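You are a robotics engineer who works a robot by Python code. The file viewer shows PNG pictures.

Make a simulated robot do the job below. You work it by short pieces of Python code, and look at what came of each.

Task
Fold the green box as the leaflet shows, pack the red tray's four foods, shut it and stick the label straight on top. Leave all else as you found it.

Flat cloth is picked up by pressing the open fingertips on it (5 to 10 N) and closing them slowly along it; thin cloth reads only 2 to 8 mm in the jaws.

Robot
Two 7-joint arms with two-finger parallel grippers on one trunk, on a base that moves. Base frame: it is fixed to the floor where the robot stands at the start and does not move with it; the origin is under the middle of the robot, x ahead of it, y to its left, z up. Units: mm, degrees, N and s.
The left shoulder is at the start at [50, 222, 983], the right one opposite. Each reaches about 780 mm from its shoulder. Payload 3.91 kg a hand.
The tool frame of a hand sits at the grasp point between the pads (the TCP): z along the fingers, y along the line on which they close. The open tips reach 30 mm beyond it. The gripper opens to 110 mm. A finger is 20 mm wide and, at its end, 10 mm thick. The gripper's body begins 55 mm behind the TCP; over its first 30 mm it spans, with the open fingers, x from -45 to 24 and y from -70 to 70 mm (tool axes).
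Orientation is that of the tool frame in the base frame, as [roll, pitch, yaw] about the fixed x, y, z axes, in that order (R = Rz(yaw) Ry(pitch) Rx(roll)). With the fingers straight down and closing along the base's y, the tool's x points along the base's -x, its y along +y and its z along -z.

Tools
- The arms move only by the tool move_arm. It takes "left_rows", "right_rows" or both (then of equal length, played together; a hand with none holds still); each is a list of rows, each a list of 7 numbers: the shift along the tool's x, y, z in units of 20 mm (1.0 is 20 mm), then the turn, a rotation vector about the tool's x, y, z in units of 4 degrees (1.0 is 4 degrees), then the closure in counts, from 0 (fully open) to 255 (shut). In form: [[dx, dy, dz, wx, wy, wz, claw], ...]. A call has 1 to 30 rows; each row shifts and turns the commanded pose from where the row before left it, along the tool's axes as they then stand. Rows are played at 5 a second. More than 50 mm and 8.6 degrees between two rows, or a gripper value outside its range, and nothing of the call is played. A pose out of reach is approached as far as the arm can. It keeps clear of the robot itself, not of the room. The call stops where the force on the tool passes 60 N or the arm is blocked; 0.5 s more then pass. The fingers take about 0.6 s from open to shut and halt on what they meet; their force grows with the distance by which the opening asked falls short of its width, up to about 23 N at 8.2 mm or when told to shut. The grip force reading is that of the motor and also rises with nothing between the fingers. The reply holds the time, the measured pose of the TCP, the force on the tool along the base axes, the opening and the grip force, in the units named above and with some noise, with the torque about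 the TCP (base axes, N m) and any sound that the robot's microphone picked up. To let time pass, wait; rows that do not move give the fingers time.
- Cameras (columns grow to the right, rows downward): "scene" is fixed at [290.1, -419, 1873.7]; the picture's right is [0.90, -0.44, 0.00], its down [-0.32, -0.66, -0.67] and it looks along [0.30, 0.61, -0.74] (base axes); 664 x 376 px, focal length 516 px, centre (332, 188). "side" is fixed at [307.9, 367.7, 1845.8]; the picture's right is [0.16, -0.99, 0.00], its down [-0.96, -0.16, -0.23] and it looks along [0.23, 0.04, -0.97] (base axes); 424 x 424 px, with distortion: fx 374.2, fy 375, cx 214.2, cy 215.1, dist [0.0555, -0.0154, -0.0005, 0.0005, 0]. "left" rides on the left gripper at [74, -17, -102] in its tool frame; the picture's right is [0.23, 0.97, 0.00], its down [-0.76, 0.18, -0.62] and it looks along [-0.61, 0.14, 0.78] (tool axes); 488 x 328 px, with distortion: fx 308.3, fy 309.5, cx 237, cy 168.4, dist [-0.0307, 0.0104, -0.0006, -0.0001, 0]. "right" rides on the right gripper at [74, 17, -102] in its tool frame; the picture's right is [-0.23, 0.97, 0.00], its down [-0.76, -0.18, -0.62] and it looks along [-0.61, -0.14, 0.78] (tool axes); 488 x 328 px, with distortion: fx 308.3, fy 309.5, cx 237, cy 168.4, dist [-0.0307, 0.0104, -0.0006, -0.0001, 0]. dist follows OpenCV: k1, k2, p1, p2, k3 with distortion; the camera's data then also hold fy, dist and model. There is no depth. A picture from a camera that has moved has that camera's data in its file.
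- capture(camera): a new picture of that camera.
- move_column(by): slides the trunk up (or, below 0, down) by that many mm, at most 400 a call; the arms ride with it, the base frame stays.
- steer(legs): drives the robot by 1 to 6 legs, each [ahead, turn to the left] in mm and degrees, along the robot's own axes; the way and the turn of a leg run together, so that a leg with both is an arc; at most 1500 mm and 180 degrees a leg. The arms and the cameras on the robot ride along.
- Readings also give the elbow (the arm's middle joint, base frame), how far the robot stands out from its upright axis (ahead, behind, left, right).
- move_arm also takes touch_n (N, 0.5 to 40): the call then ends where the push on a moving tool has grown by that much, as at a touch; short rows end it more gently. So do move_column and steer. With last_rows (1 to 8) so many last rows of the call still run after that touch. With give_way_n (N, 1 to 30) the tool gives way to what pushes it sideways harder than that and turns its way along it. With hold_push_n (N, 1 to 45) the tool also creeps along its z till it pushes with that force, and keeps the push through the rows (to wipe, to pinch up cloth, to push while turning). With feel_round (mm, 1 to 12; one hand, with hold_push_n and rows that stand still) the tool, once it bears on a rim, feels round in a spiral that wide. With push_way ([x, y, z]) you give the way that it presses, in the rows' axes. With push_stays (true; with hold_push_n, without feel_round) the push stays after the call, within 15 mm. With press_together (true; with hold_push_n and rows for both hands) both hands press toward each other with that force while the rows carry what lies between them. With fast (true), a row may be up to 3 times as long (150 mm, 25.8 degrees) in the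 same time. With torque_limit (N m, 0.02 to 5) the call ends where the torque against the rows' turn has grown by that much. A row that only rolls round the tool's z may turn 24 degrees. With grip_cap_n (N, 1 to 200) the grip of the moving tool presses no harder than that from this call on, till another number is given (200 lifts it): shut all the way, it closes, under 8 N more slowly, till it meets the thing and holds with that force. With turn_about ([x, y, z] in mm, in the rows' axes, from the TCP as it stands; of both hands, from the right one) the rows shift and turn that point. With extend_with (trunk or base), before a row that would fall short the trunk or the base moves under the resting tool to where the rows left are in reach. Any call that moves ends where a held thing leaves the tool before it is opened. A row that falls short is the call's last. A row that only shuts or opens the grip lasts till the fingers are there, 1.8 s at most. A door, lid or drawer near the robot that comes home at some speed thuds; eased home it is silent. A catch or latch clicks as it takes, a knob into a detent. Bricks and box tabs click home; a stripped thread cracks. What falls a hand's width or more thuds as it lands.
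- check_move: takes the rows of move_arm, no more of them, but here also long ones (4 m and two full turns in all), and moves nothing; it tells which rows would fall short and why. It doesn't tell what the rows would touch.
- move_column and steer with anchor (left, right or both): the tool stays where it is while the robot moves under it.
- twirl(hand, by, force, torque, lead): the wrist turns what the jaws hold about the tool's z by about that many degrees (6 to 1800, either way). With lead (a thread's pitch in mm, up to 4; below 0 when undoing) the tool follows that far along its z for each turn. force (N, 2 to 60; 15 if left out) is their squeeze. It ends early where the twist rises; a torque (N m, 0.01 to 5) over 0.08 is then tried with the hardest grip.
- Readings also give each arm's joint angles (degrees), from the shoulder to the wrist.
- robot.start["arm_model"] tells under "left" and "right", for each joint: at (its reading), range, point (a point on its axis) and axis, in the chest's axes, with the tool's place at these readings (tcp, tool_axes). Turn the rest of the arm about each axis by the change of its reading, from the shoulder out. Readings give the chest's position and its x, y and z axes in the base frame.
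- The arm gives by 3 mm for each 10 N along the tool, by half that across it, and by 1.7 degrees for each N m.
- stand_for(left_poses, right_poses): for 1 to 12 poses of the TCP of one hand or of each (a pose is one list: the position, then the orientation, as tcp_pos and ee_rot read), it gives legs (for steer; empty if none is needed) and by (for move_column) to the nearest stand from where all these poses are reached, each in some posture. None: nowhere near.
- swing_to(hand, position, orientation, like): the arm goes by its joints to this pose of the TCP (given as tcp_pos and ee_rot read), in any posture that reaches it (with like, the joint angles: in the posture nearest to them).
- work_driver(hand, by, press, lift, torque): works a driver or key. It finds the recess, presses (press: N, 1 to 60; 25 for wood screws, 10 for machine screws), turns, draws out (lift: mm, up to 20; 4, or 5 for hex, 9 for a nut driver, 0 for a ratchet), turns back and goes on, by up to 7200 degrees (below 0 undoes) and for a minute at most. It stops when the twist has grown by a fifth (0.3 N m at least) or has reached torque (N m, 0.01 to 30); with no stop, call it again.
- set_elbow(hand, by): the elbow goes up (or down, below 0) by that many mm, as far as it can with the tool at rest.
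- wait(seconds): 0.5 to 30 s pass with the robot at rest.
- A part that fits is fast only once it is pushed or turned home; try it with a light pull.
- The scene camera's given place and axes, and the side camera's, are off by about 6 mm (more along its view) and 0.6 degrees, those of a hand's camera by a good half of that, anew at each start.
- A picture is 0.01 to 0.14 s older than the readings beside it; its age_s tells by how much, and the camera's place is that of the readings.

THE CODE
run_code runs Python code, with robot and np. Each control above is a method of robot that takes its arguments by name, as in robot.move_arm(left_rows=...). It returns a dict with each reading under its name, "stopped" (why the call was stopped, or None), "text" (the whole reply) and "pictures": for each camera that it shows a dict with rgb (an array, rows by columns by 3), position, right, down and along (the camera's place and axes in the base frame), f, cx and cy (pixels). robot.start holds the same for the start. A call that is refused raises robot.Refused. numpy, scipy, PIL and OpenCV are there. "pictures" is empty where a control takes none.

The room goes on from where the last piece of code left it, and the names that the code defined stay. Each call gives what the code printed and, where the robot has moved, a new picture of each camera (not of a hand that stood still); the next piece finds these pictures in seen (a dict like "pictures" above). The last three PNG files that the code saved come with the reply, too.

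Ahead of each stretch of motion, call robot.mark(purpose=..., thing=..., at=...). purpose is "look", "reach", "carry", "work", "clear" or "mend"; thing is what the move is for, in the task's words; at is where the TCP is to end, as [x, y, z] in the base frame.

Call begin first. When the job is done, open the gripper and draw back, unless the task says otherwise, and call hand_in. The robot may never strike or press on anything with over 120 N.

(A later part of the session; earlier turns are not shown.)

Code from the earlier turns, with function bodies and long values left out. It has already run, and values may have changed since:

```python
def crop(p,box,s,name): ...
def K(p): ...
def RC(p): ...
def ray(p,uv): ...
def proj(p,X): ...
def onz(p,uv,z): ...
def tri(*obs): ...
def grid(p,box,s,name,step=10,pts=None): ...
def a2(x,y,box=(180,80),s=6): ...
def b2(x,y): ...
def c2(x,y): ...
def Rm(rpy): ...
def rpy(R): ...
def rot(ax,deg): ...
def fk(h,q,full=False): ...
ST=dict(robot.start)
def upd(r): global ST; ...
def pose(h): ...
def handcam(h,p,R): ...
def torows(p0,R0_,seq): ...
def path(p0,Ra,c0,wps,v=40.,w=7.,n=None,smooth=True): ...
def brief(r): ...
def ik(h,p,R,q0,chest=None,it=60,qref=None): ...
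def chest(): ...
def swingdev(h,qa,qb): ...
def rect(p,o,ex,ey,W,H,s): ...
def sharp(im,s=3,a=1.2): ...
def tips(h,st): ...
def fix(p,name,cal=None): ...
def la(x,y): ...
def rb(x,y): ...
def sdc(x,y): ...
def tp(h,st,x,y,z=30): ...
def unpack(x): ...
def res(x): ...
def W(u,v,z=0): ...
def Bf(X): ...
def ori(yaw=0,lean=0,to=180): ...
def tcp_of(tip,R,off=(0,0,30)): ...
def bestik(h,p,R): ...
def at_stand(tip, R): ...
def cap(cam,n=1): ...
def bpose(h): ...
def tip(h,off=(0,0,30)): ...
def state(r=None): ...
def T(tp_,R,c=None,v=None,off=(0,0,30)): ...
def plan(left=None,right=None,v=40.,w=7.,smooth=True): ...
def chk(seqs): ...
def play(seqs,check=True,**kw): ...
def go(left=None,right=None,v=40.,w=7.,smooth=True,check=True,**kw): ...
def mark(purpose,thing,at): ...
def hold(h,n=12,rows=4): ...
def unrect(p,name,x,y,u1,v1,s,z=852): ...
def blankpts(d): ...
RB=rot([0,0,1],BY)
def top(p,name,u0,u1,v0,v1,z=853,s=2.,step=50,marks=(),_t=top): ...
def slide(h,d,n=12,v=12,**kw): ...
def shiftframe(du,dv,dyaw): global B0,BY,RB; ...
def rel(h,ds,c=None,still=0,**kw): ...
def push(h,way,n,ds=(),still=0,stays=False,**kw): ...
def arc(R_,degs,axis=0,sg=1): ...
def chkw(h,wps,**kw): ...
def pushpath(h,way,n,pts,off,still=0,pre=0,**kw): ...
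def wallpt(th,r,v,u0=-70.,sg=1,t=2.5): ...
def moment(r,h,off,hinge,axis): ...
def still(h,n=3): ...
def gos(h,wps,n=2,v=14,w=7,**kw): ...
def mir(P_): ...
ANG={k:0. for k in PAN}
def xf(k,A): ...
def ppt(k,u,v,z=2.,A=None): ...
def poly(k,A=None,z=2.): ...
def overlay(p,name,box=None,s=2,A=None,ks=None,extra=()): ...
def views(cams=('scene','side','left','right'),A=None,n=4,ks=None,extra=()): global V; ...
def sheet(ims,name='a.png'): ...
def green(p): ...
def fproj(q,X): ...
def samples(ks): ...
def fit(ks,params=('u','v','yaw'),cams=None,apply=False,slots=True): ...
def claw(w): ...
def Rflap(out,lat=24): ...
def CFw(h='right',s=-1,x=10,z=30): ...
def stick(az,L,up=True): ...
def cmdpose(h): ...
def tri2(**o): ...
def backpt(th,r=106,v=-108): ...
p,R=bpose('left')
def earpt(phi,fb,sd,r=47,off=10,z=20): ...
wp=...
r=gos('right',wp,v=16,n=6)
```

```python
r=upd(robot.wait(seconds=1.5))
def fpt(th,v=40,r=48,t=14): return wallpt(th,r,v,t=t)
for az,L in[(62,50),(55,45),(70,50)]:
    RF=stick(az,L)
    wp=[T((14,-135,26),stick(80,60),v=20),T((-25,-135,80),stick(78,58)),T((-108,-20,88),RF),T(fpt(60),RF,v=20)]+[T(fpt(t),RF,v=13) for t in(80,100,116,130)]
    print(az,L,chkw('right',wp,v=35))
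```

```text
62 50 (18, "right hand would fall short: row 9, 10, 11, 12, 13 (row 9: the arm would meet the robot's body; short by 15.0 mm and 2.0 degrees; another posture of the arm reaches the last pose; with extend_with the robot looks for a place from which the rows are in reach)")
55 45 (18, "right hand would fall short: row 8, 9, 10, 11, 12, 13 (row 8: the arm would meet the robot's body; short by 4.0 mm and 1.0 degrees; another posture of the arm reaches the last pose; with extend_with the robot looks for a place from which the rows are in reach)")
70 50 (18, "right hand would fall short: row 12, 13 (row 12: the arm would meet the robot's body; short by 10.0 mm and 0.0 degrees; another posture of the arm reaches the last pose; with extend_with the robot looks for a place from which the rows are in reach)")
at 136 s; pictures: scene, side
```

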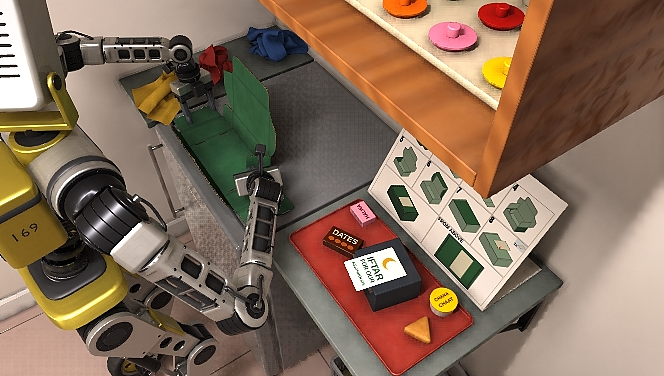

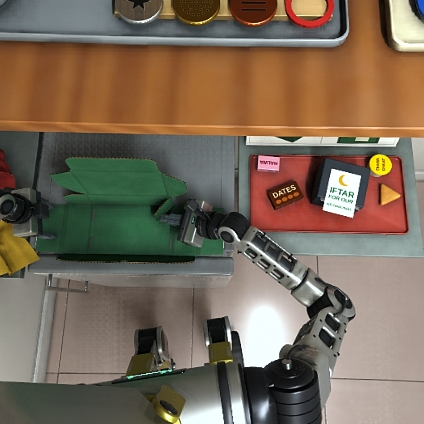

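```python
print(Bf(ST['right_elbow']),Bf(ST['left_elbow']),Bf(ST['chest position']))
for az,L,v in[(85,50,40),(85,35,40),(80,25,30),(90,55,20),(90,40,20)]:
    RF=stick(az,L)
    wp=[T((14,-135,26),stick(80,60),v=20),T((-25,-135,80),stick(82,55)),T((-104,-20,86),RF),T(fpt(62,v),RF,v=20)]+[T(fpt(t,v),RF,v=13) for t in(80,100,116,130)]
    print(az,L,chkw('right',wp,v=35))
```

```text
[-195.2 -495.1  109.9] [-257.   337.3  255.9] [-416.1 -141.2  335.1]
85 50 (18, 'every row is in reach')
85 35 (18, 'every row is in reach')
80 25 (17, 'every row is in reach')
90 55 (17, 'every row is in reach')
90 40 (17, 'every row is in reach')
at 136 s; pictures: scene, side
```

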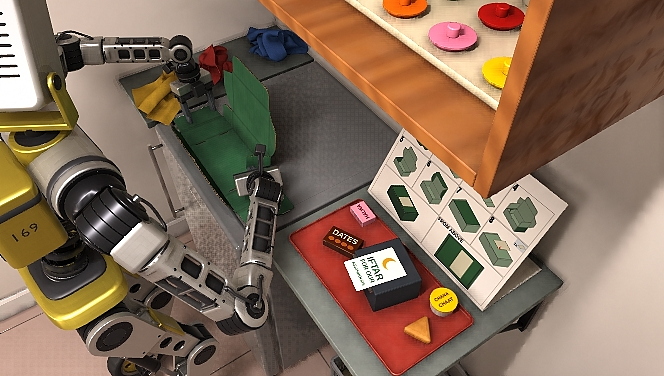

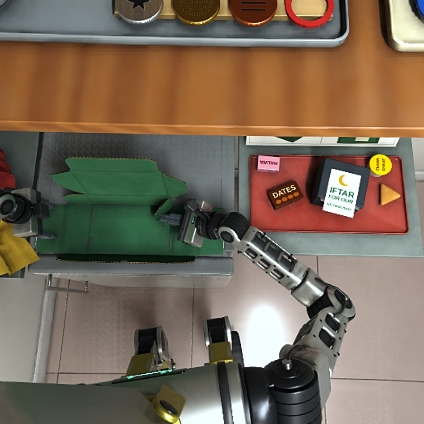

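```python
RF=stick(85,50)
mark('work','green box front wall',tcp_of(fpt(135,40,t=15),RF))
wp=[T((14,-135,26),stick(80,60),v=20),T((-25,-135,80),stick(82,55)),T((-104,-20,86),RF),T(fpt(60,40,t=17),RF,v=20)]+[T(fpt(t,40,t=15),RF,v=13) for t in(80,100,116,127)]
r=gos('right',wp,v=35,n=2);state(r)
ANG.update(eBR=75,front=127,back=83)
r=go(right=[T(fpt(141,40,t=15),RF)],v=2,touch_n=2.5);state(r)
ANG['front']=135;views()
```

```text
t=140.4 right joints allow a turn about the tool's z of: [10.0, -360.0]
 left tip=[ 17.3 213.6   2.2] z=[0.02, -0.14, -0.99] y=[0.98, 0.18, 0.0] F=[ 1.9  0.2 36.5] w=71.4 g=0.1 q=[65, 52, -76, 85, 82, -79, -58]
 right tip=[-55.5  39.7  48.9] z=[0.06, 0.76, -0.65] y=[1.0, -0.08, -0.01] F=[-5.3 -0.1 -0.6] w=0.1 g=17.9 q=[17, -1, -36, 108, 38, -79, 150]
t=141.9 right joints allow a turn about the tool's z of: [20.0, -360.0]
 left tip=[ 17.5 213.6   2.2] z=[0.02, -0.14, -0.99] y=[0.98, 0.18, 0.0] F=[ 1.2  0.8 35.9] w=71.4 g=0.2 q=[65, 52, -76, 85, 82, -79, -58]
 right tip=[-45.   40.4  43.3] z=[0.06, 0.76, -0.64] y=[1.0, -0.08, 0.0] F=[-4.1 -0.7 -0.8] w=0.1 g=17.5 q=[17, -1, -36, 106, 38, -78, 149]
at 142 s; pictures: scene, right, side, a.png
```

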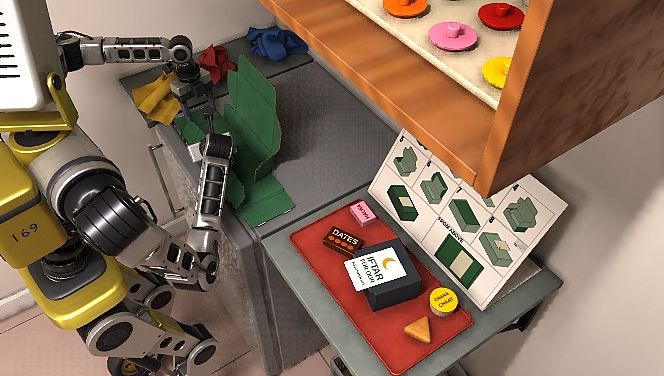

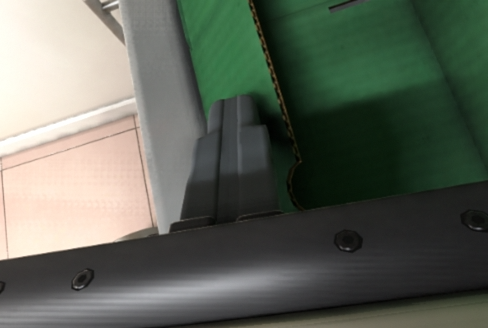

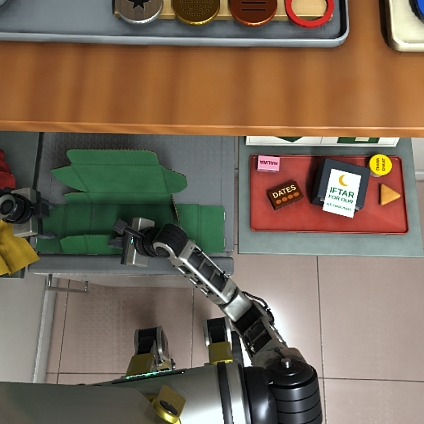

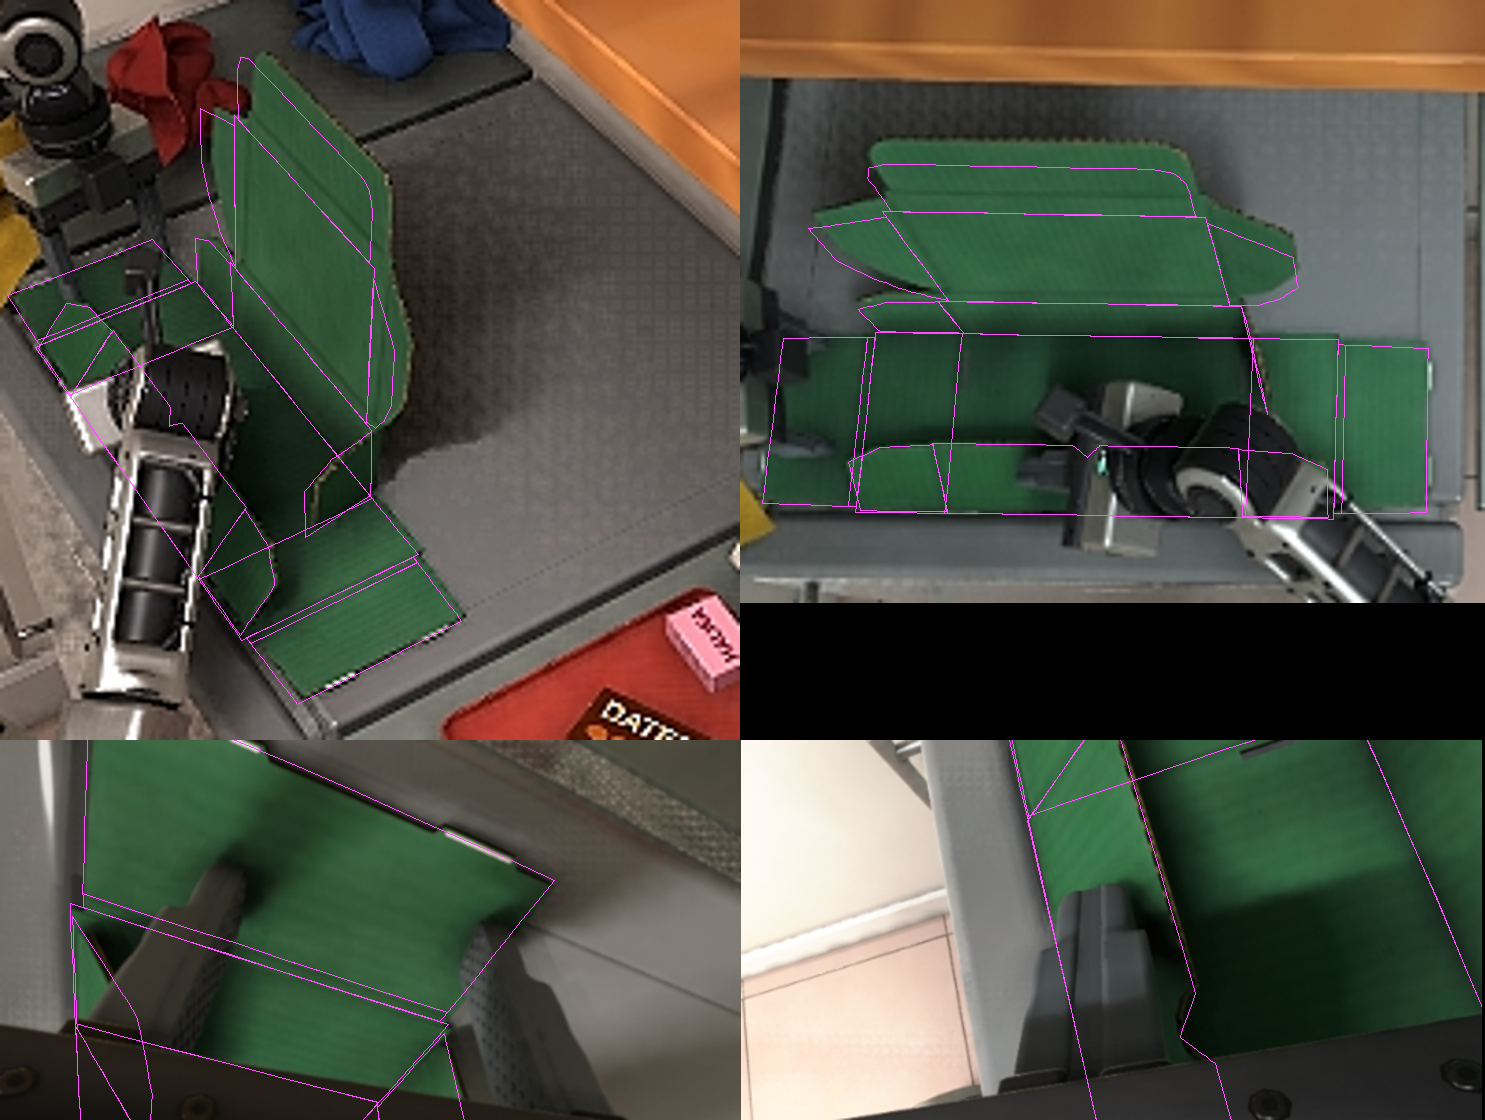

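```python
for s_ in(2,3,5):
    r=upd(robot.wait(seconds=s_));F=RB.T@r['right_wrist_force'];print(r['time_s'],F.round(2),tip('right'))
```

```text
143.9 [-3.8  0.3  0.1] [-44.9  40.3  43.3]
146.9 [-4.8 -2.2 -0.1] [-44.8  40.3  43.3]
151.9 [-3.9 -1.3  0.3] [-44.5  40.4  43.4]
at 152 s; pictures: scene, side
```

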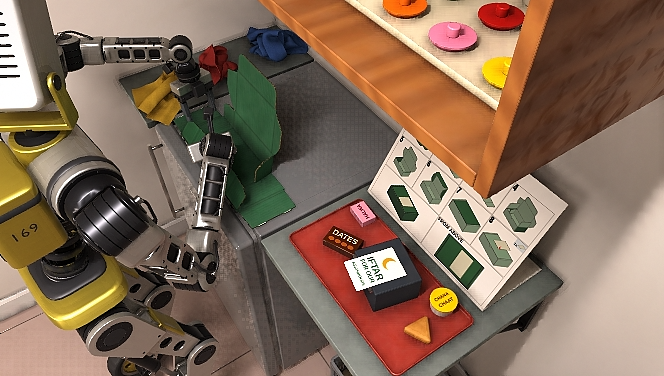

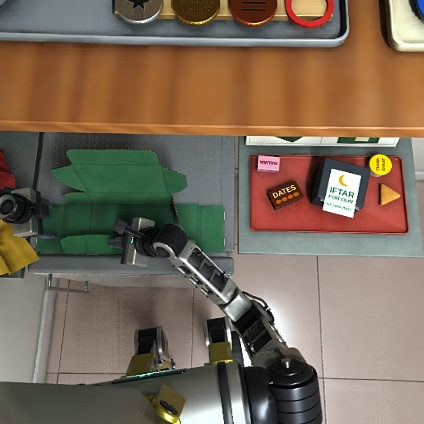

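```python
mark('work','green box front wall',bpose('right')[0]+[6,0,-14])
r=rel('right',[(1.0,0,-2.2)]*10,touch_n=7);state(r)
ANG['front']=145;views(cams=('side','right'))
```

```text
t=153.5 right joints allow a turn about the tool's z of: [10.0, -360.0] | stopped in row 6 (right hand): the force on the tool changed by as much as was asked; the commanded pose now lies on the row's line, as far along as the tool got
 left tip=[ 17.5 213.6   2.2] z=[0.02, -0.14, -0.99] y=[0.98, 0.18, 0.0] F=[ 0.2  1.2 35.7] w=71.4 g=0.0 q=[65, 52, -76, 85, 82, -79, -58]
 right tip=[-42.5  41.7  41. ] z=[0.07, 0.77, -0.64] y=[1.0, -0.09, 0.0] F=[-3.8  0.5  1.7] w=0.1 g=17.6 q=[17, -1, -35, 105, 38, -77, 148]
at 154 s; pictures: scene, right, side, a.png
```

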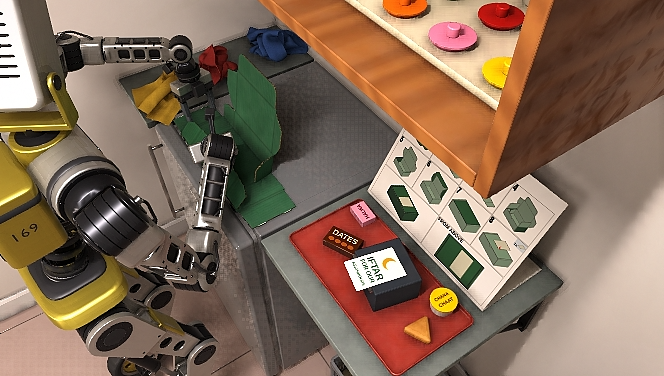

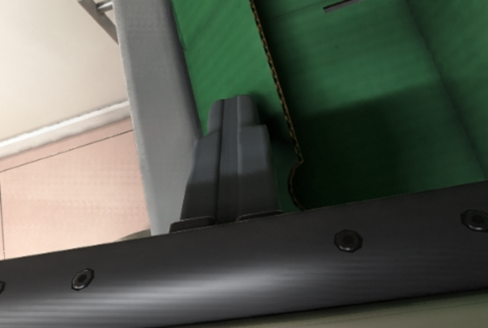

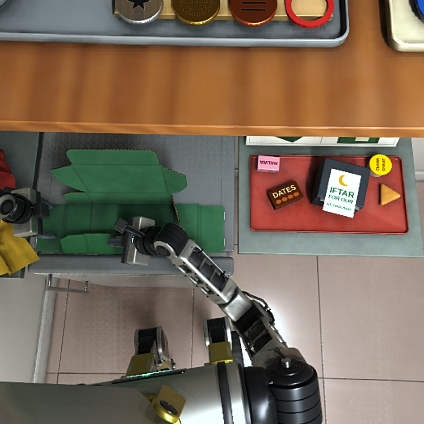

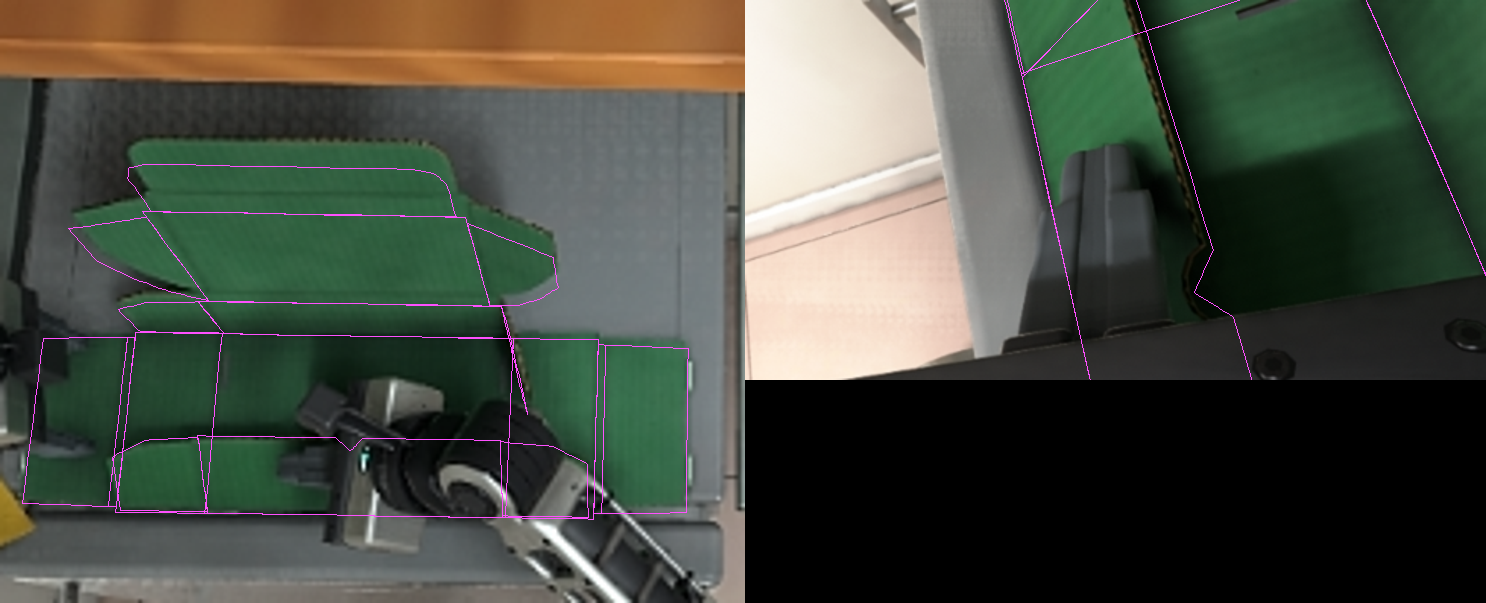

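```python
mark('reach','green box front right ear',tcp_of((-112,-150,30),stick(85,58)))
wp=[T(fpt(t,40,t=16),RF,v=9) for t in(120,100,82,62)]+[T((-118,-40,34),stick(85,54)),T((-114,-150,30),stick(85,58))]
r=gos('right',wp,v=35,n=1);state(r)
ANG.update(front=75,back=80,eBR=68)
V={c:cap(c,4) for c in('scene','side','right','left')}
fit(['iL','iR','sL','sR','eBL','fL','tuck','fR'],params=('u','v','yaw','back','lid'),apply=True)
fit(['front','eFL','eFR'],params=('front',),apply=True);views();print(ANG)
```

```text
t=156.7 right joints allow a turn about the tool's z of: [50.0, -360.0]
 left tip=[ 17.5 213.6   2.2] z=[0.02, -0.14, -0.99] y=[0.98, 0.18, 0.0] F=[-0.5 -0.2 36.6] w=71.4 g=0.0 q=[65, 52, -76, 86, 82, -79, -58]
 right tip=[-116.1 -150.2   30.6] z=[0.08, 0.84, -0.53] y=[1.0, -0.1, -0.0] F=[-0.9  0.3 -0.7] w=0.1 g=17.9 q=[-15, 32, -13, 132, 68, -65, 132]
fit {'u': np.float64(3.4), 'v': np.float64(-0.7), 'yaw': np.float64(0.7), 'back': np.float64(0.5), 'lid': np.float64(-0.4)} 216
fit {'front': np.float64(-10.6)} 43
{'base': 0.0, 'front': np.float64(64.434375), 'back': np.float64(80.47699827670915), 'eFL': 0.0, 'eFR': 0.0, 'eBL': 0.0, 'eBR': 68, 'lid': np.float64(-2.4106683065355723), 'tuck': 0.0, 'fL': 0.0, 'fR': np.float64(14.719731770130904), 'sL': 0.0, 'pL': 0.0, 'iL': 0.0, 'sR': 0.0, 'pR': 0.0, 'iR': 0.0}
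at 157 s; pictures: scene, right, side, a.png
```

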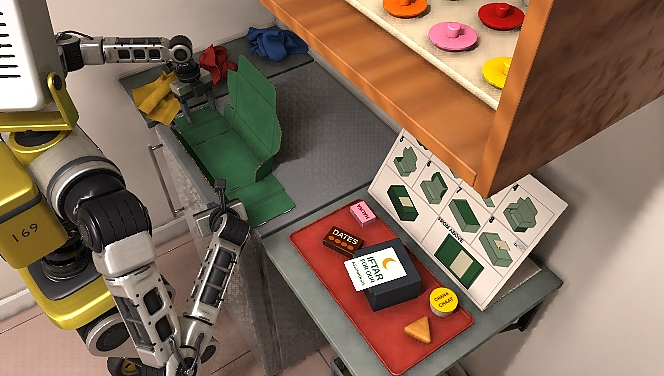

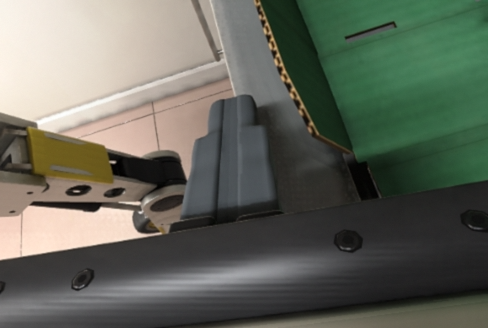

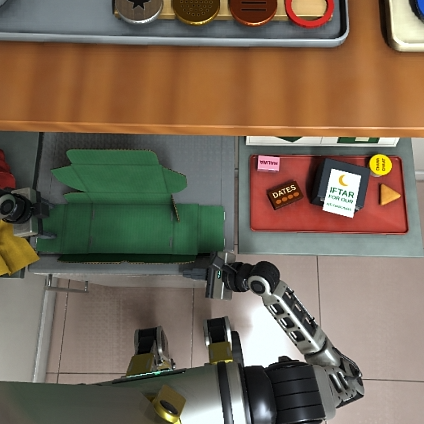

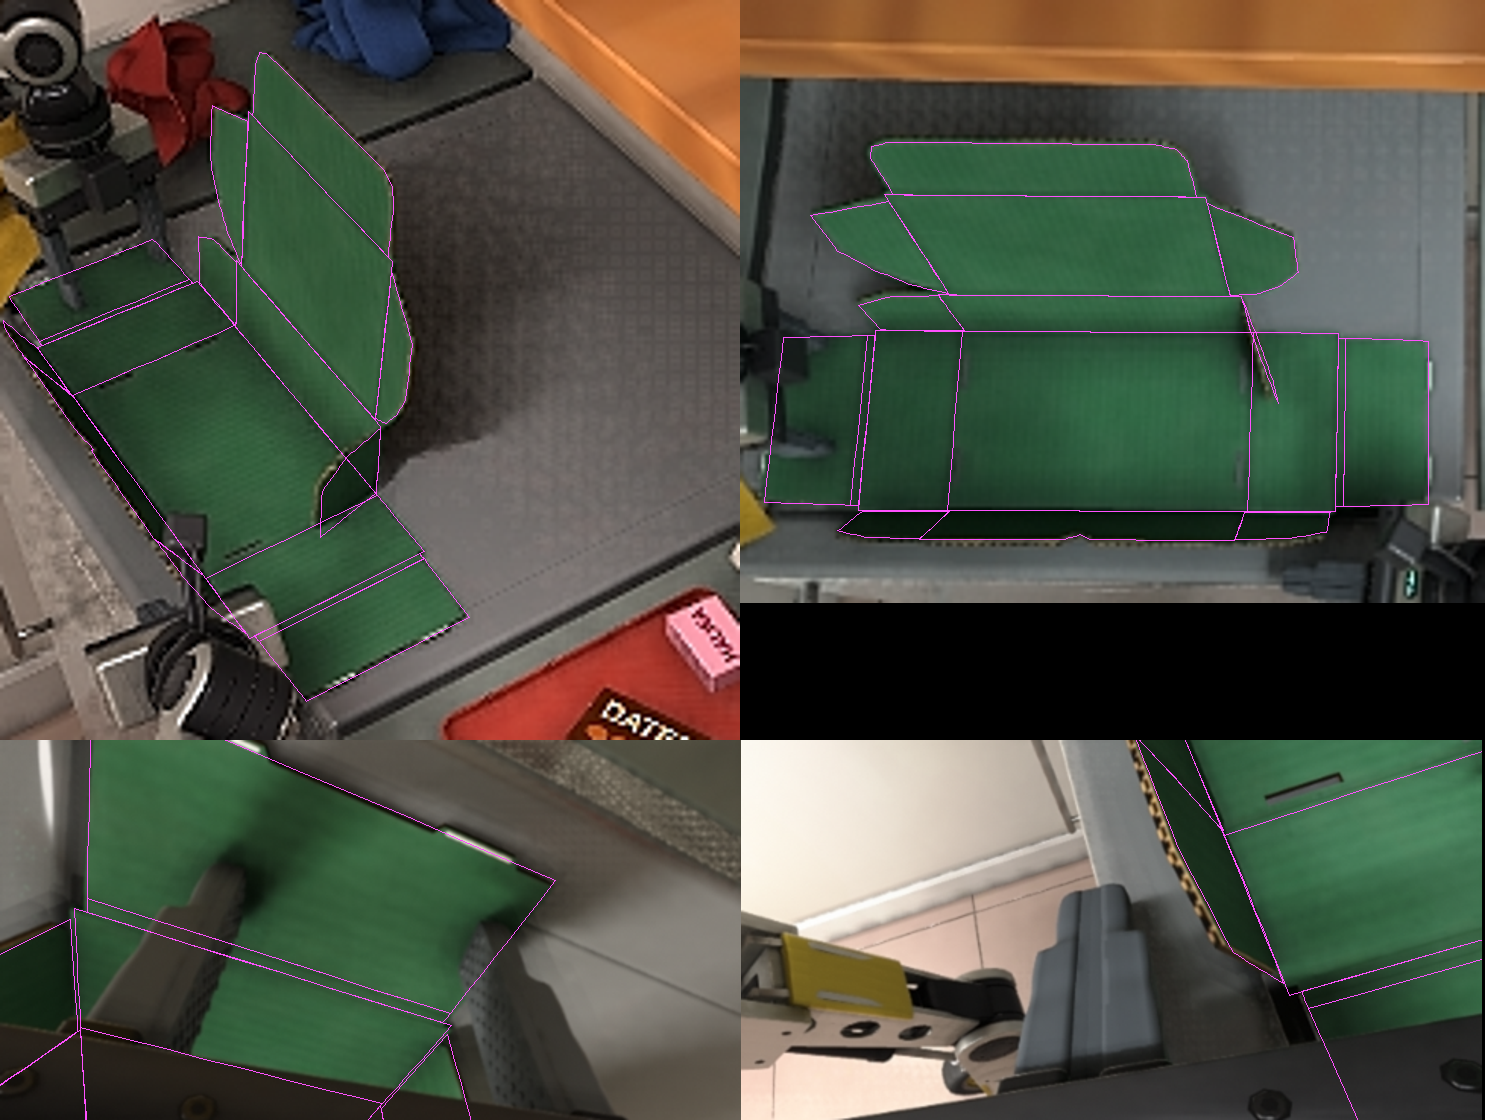

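```python
def earpt2(phi,fb,sd,wall,r=46,h=20,off=10):
    a=np.radians(phi);w=np.radians(wall);s_=np.array([0,sd,0.]);n=np.array([-fb*np.sin(w),0,np.cos(w)]);up=np.array([fb*np.cos(w),0,np.sin(w)])
    e=np.cos(a)*s_+np.sin(a)*n;m=-np.sin(a)*s_+np.cos(a)*n
    return np.array([70*fb,111.4*sd,2])+h*up+r*e-off*m
wp=[T(earpt2(ph,-1,-1,w,46,h,o),stick(a,58)) for ph,w,h,o,a in[(-8,66,26,16,85),(15,72,24,13,85),(45,72,20,12,88),(75,69,17,9,91),(105,66,17,9,95),(135,64,18,11,98)]]
print([ (w[0]+w[1]@[0,0,30]).round().tolist() for w in wp])
mark('work','green box front right ear',wp[-1][0])
r=gos('right',wp,v=15,n=2);state(r)
ANG['eFR']=132;views()
```

```text
[[-101.0, -155.0, 17.0], [-78.0, -159.0, 25.0], [-53.0, -152.0, 28.0], [-37.0, -132.0, 33.0], [-34.0, -108.0, 37.0], [-42.0, -87.0, 36.0]]
t=159.4 right joints allow a turn about the tool's z of: [50.0, -300.0]
 left tip=[ 16.6 214.1   2.2] z=[0.02, -0.14, -0.99] y=[0.99, 0.17, 0.0] F=[ 0.5 -0.5 35.6] w=71.4 g=0.1 q=[65, 52, -76, 86, 82, -79, -58]
 right tip=[-41.3 -88.2  35.7] z=[-0.12, 0.83, -0.54] y=[0.99, 0.14, -0.0] F=[-0.7 -1.5 -0.1] w=0.1 g=17.8 q=[15, 23, -26, 108, 76, -76, 125]
at 160 s; pictures: scene, right, side, a.png
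```

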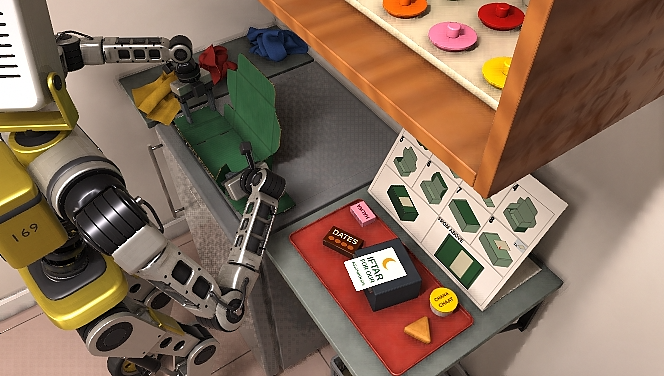

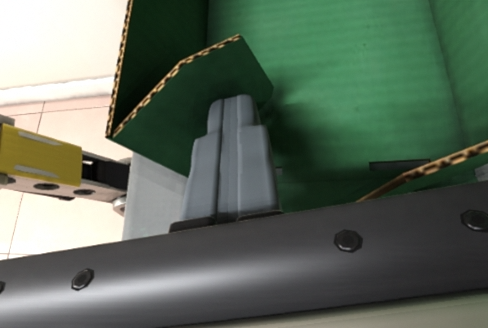

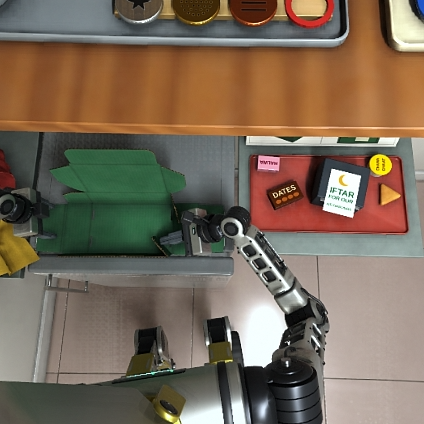

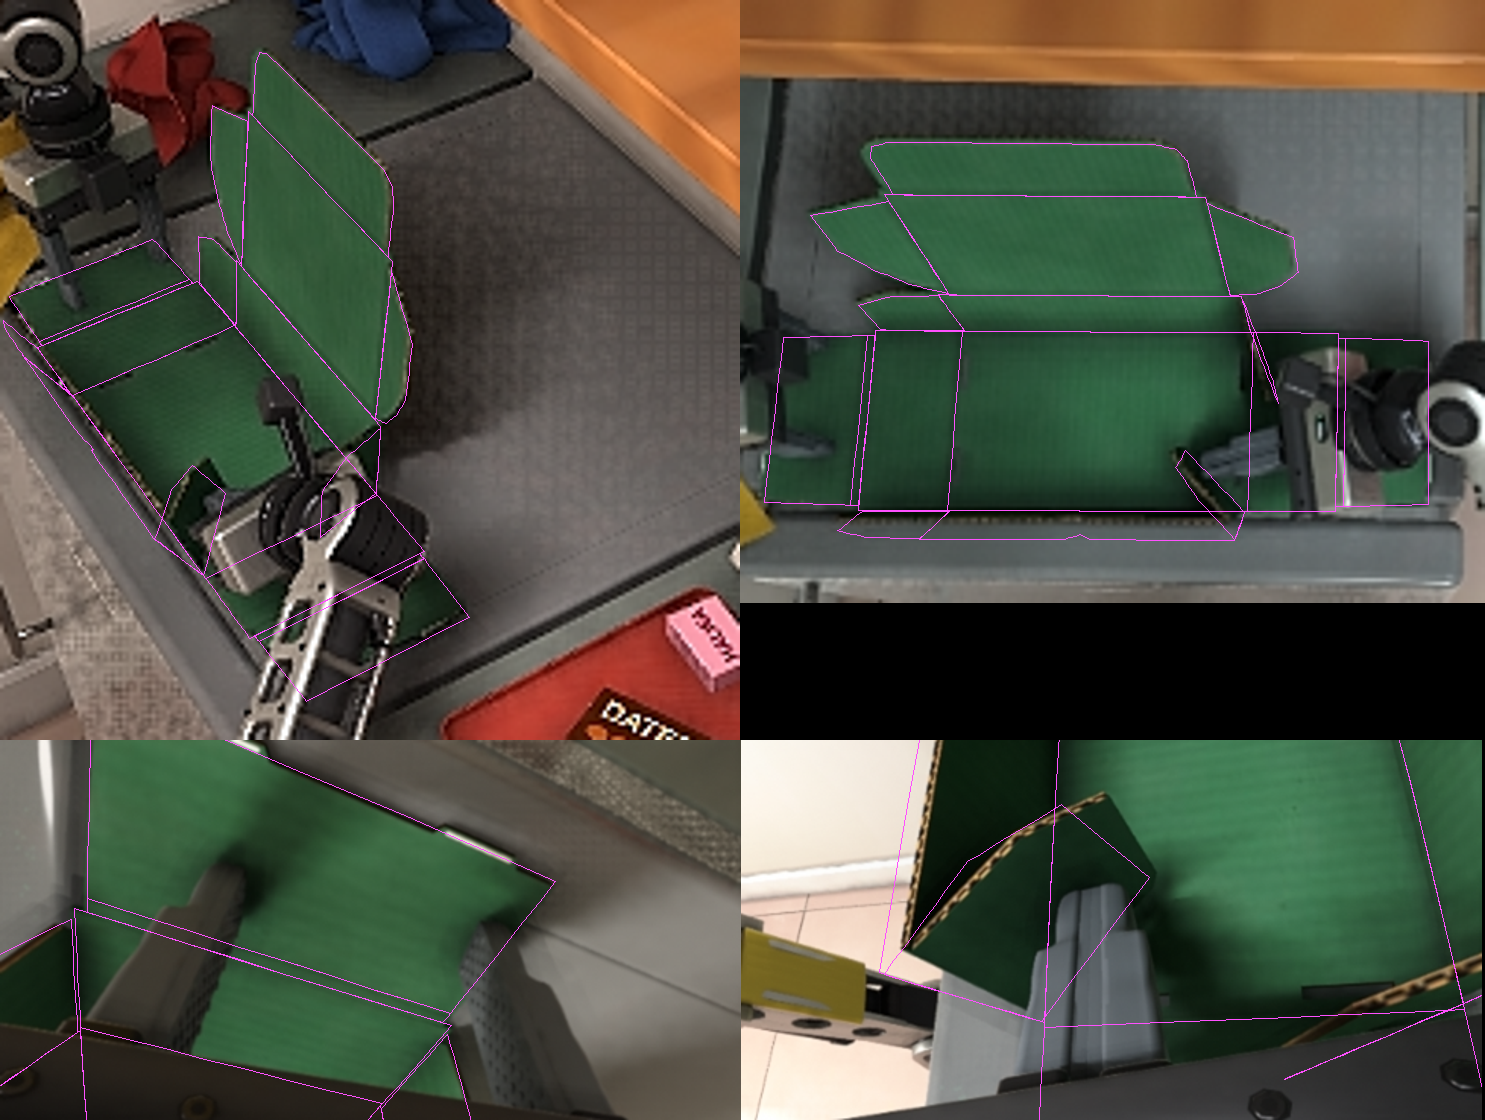

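```python
RH=stick(90,50)
mark('reach','green box',tcp_of((8,-170,10),RH))
r=go(right=[T((-36,-125,34),stick(96,57),v=14),T((-22,-160,30),stick(93,53),v=20),T((8,-170,16),RH,v=16)])
r=push('right',(0,0,-1),26,[(0,0,-3)],still=4,stays=True);state(r)
ANG.update(eFR=70,front=65)
V={c:cap(c,4) for c in('scene','side','right','left')}
fit(['iL','iR','sL','eBL','fL','tuck','fR','eFL'],params=('u','v','yaw','back','front'),apply=True)
def lst(az,L): return stick(az,L,up=False)
wpB=[T((22,216,30),ori(-86,14,90),200,v=20),T((85,205,30),lst(-93,36),255),T((112,175,26),lst(-95,40),v=25),T(earpt2(-12,1,1,82,44,18,16),lst(-95,40),v=20)]+[T(earpt2(ph,1,1,w,46,h,o),lst(a,40),v=16) for ph,w,h,o,a in[(15,84,19,13,-95),(45,84,17,13,-92),(75,83,15,11,-85),(105,83,15,11,-77),(138,83,16,12,-70)]]
print(chkw('left',wpB,v=30));views();print(ANG)
```

```text
t=162.6 right joints allow a turn about the tool's z of: [50.0, -290.0]
 left tip=[ 16.6 214.    2.2] z=[0.02, -0.14, -0.99] y=[0.99, 0.17, 0.0] F=[ 3.5 -0.  35. ] w=71.4 g=0.0 q=[65, 52, -76, 85, 82, -79, -58]
 right tip=[  11.  -166.4    8.9] z=[0.01, 0.79, -0.62] y=[1.0, 0.0, 0.01] F=[-1.  -0.  24.6] w=0.1 g=17.9 q=[14, 31, -19, 102, 78, -75, 121]
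fit {'u': np.float64(-0.3), 'v': np.float64(-0.7), 'yaw': np.float64(-0.1), 'back': np.float64(-0.0), 'front': np.float64(8.1)} 205
(17, 'left hand would fall short: row 7 (row 7: the arm is stretched; short by 6.0 mm and 1.0 degrees; another posture of the arm reaches the last pose; with extend_with the robot looks for a place from which the rows are in reach)')
{'base': 0.0, 'front': np.float64(73.1372463740734), 'back': np.float64(80.42786661954409), 'eFL': 0.0, 'eFR': 70, 'eBL': 0.0, 'eBR': 68, 'lid': np.float64(-2.4106683065355723), 'tuck': 0.0, 'fL': 0.0, 'fR': np.float64(14.719731770130904), 'sL': 0.0, 'pL': 0.0, 'iL': 0.0, 'sR': 0.0, 'pR': 0.0, 'iR': 0.0}
at 163 s; pictures: scene, right, side, a.png
```

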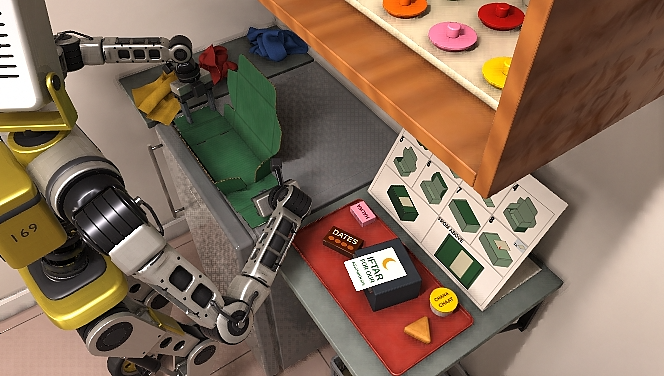

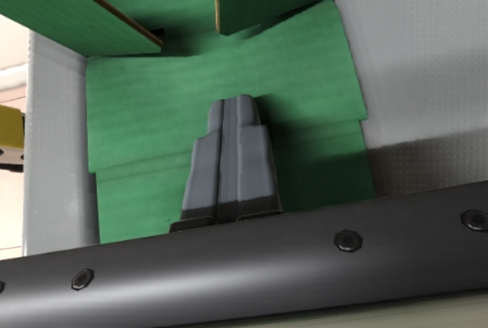

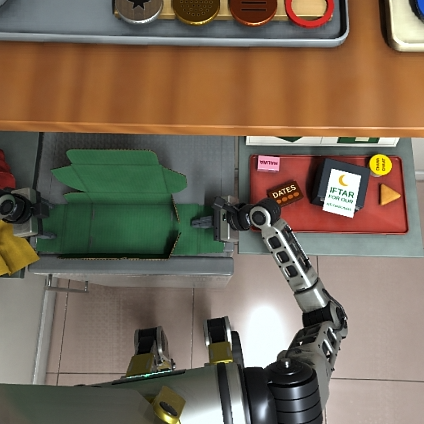

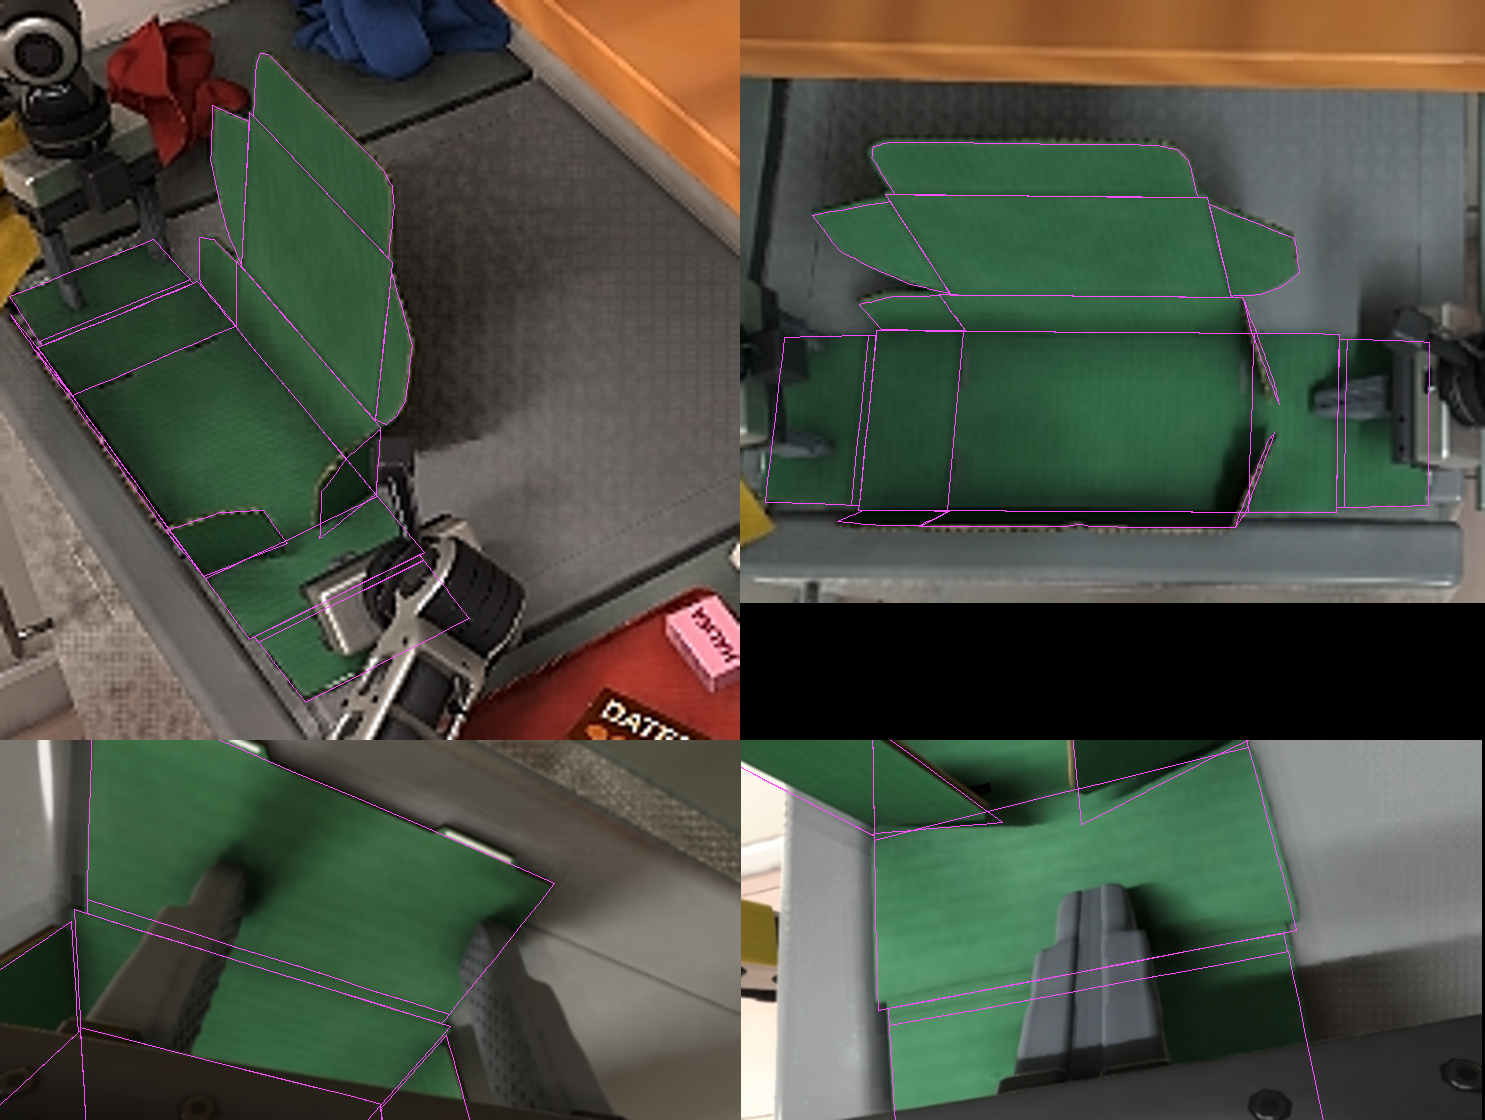

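```python
ANG.update(eFR=74,eBR=74)
wpB=[T((22,216,32),ori(-86,14,90),200,v=20),T((80,207,32),lst(-84,34),255),T((104,180,27),lst(-84,38),v=25),T(earpt2(-12,1,1,82,44,18,16),lst(-85,39),v=20)]+[T(earpt2(ph,1,1,w,46,h,o),lst(a,40),v=16) for ph,w,h,o,a in[(15,84,19,13,-87),(45,84,17,13,-88),(75,83,15,11,-84),(105,83,15,11,-77),(138,83,16,12,-70)]]
s=plan(left=wpB,v=30);print(chk(s))
mark('work','green box back left ear',wpB[-1][0])
# first leg alone, so that the pose is read afresh once the push is gone
r=go(left=wpB[:2],v=30);state(r)
r=gos('left',wpB[2:],v=30,n=2);state(r)
ANG['eBL']=133;views()
```

```text
every row is in reach
t=165.0 left joints allow a turn about the tool's z of: [80.0, -260.0]
 left tip=[ 77.7 207.7  29.9] z=[0.03, -0.56, -0.83] y=[1.0, 0.09, -0.02] F=[-0.3 -0.1 -0.6] w=0.1 g=17.4 q=[65, 41, -64, 51, 105, -85, -89]
 right tip=[  13.2 -165.3    9.3] z=[0.01, 0.79, -0.62] y=[1.0, 0.0, 0.01] F=[-0.1  0.  26.5] w=0.1 g=18.5 q=[14, 31, -19, 102, 78, -75, 121]
t=167.9 left joints allow a turn about the tool's z of: [120.0, -230.0]
 left tip=[33.4 83.3 23.4] z=[0.22, -0.6, -0.77] y=[0.94, 0.34, 0.0] F=[-0.1  1.9  0.7] w=0.1 g=17.0 q=[53, 52, -66, 93, 98, -57, -52]
 right tip=[  13.4 -165.2    9.3] z=[0.01, 0.79, -0.62] y=[1.0, 0.0, 0.01] F=[-0.1 -0.5 26.9] w=0.1 g=18.2 q=[14, 31, -19, 102, 78, -75, 121]
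at 168 s; pictures: scene, left, side, a.png
```

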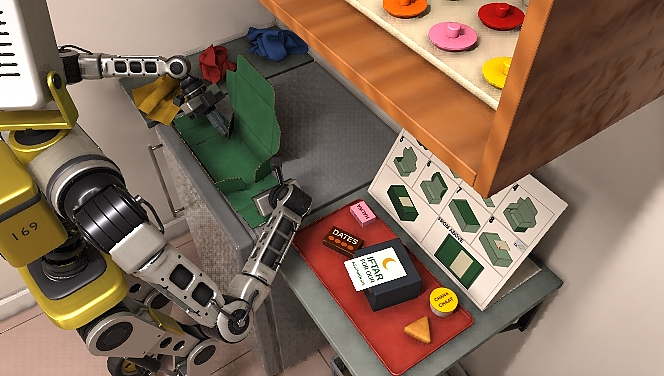

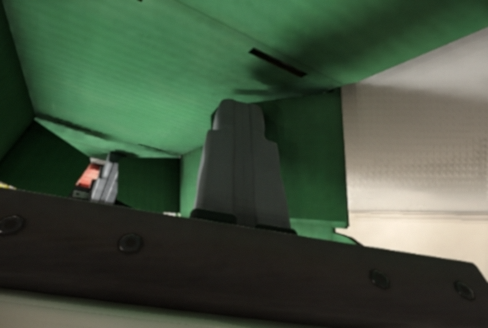

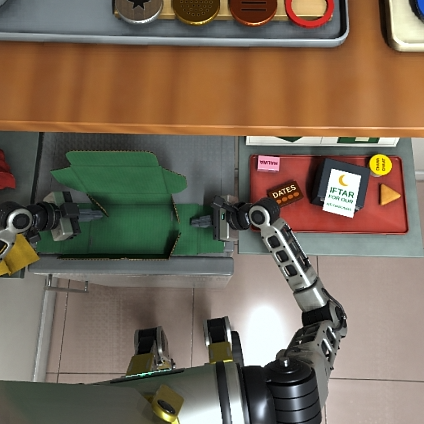

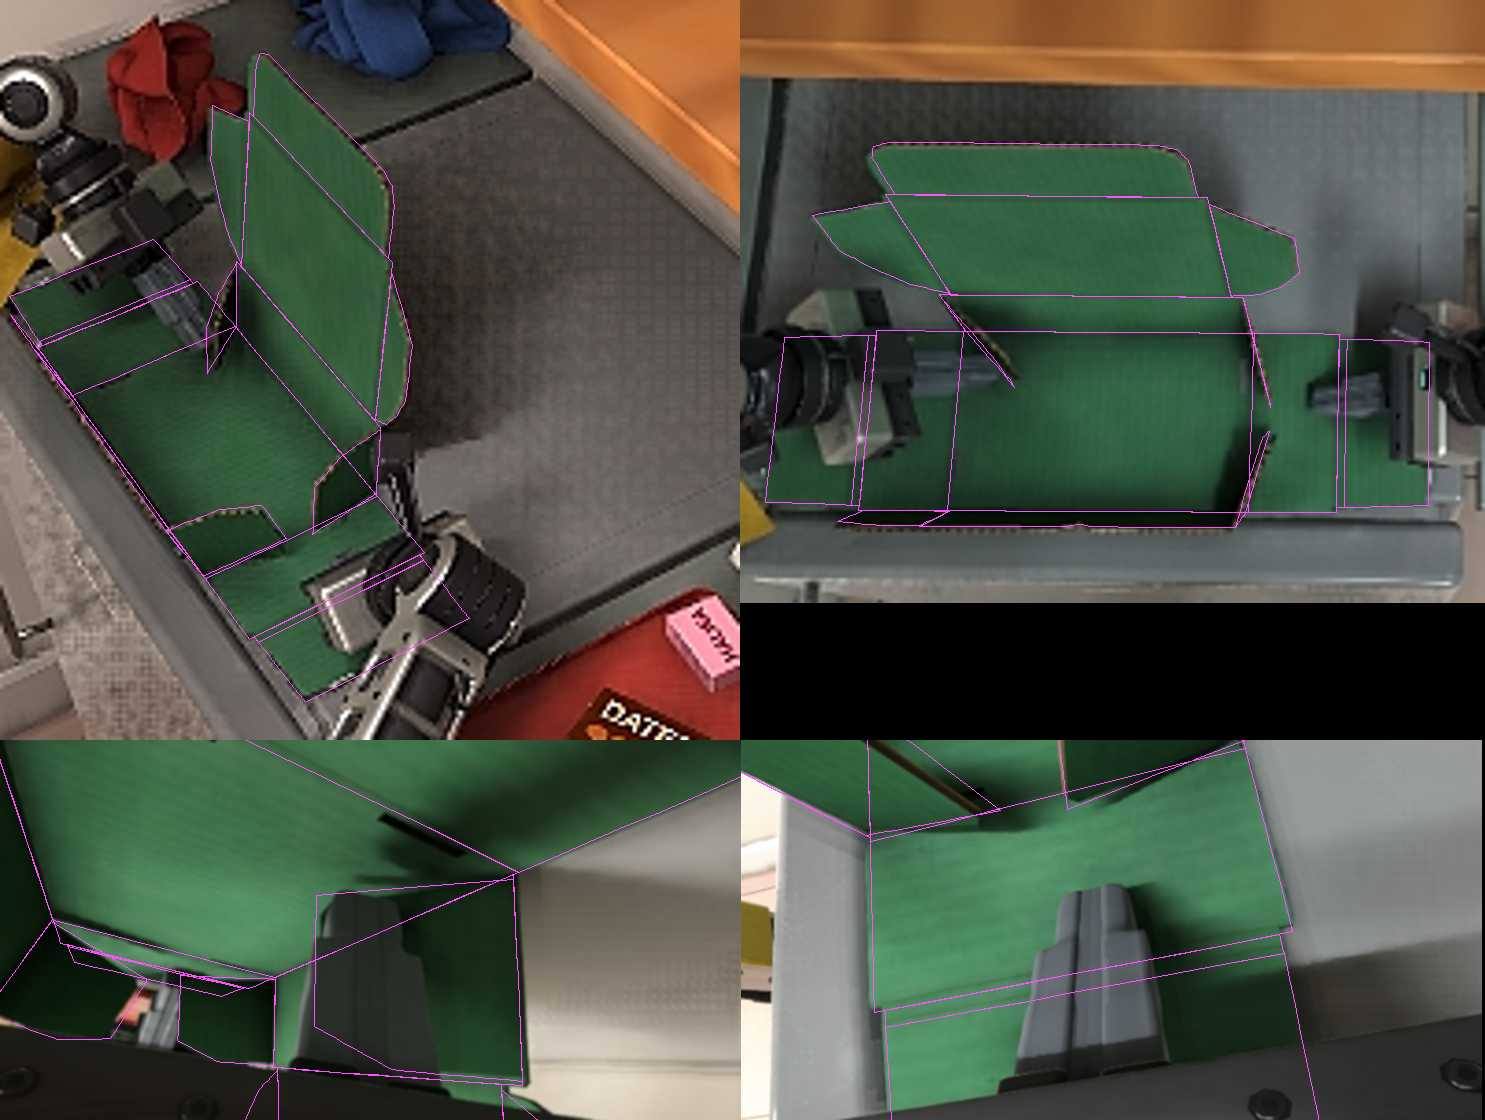

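```python
wpF=[T((24,118,28),lst(-76,38),v=15),T((10,156,42),lst(-84,33),v=25),T((-50,160,82),lst(-88,28)),T((-110,158,72),lst(-88,28)),T((-114,156,22),lst(-88,28),v=22)]+[T(earpt2(ph,-1,1,w,46,h,o),lst(a,L),v=15) for ph,w,h,o,a,L in[(-5,72,22,16,-88,28),(18,76,22,14,-88,28),(45,76,20,14,-90,30),(75,74,17,12,-92,32),(105,73,17,12,-96,34),(136,72,18,13,-100,35)]]
mark('work','green box front left ear',wpF[-1][0])
r=gos('left',wpF,v=32,n=2);state(r)
ANG.update(eBL=74,eFL=134);views()
```

```text
t=172.5 left joints allow a turn about the tool's z of: [90.0, -250.0]
 left tip=[-37.1  87.6  31.8] z=[-0.1, -0.57, -0.82] y=[0.99, -0.17, -0.0] F=[ 0.8 -0.  -0.2] w=0.1 g=16.9 q=[56, 53, -67, 95, 104, -76, -75]
 right tip=[  13.3 -165.1    9.3] z=[0.01, 0.79, -0.62] y=[1.0, 0.0, 0.01] F=[ 0.5  0.2 26.4] w=0.1 g=18.8 q=[14, 31, -19, 102, 78, -75, 121]
at 173 s; pictures: scene, left, side, a.png
```

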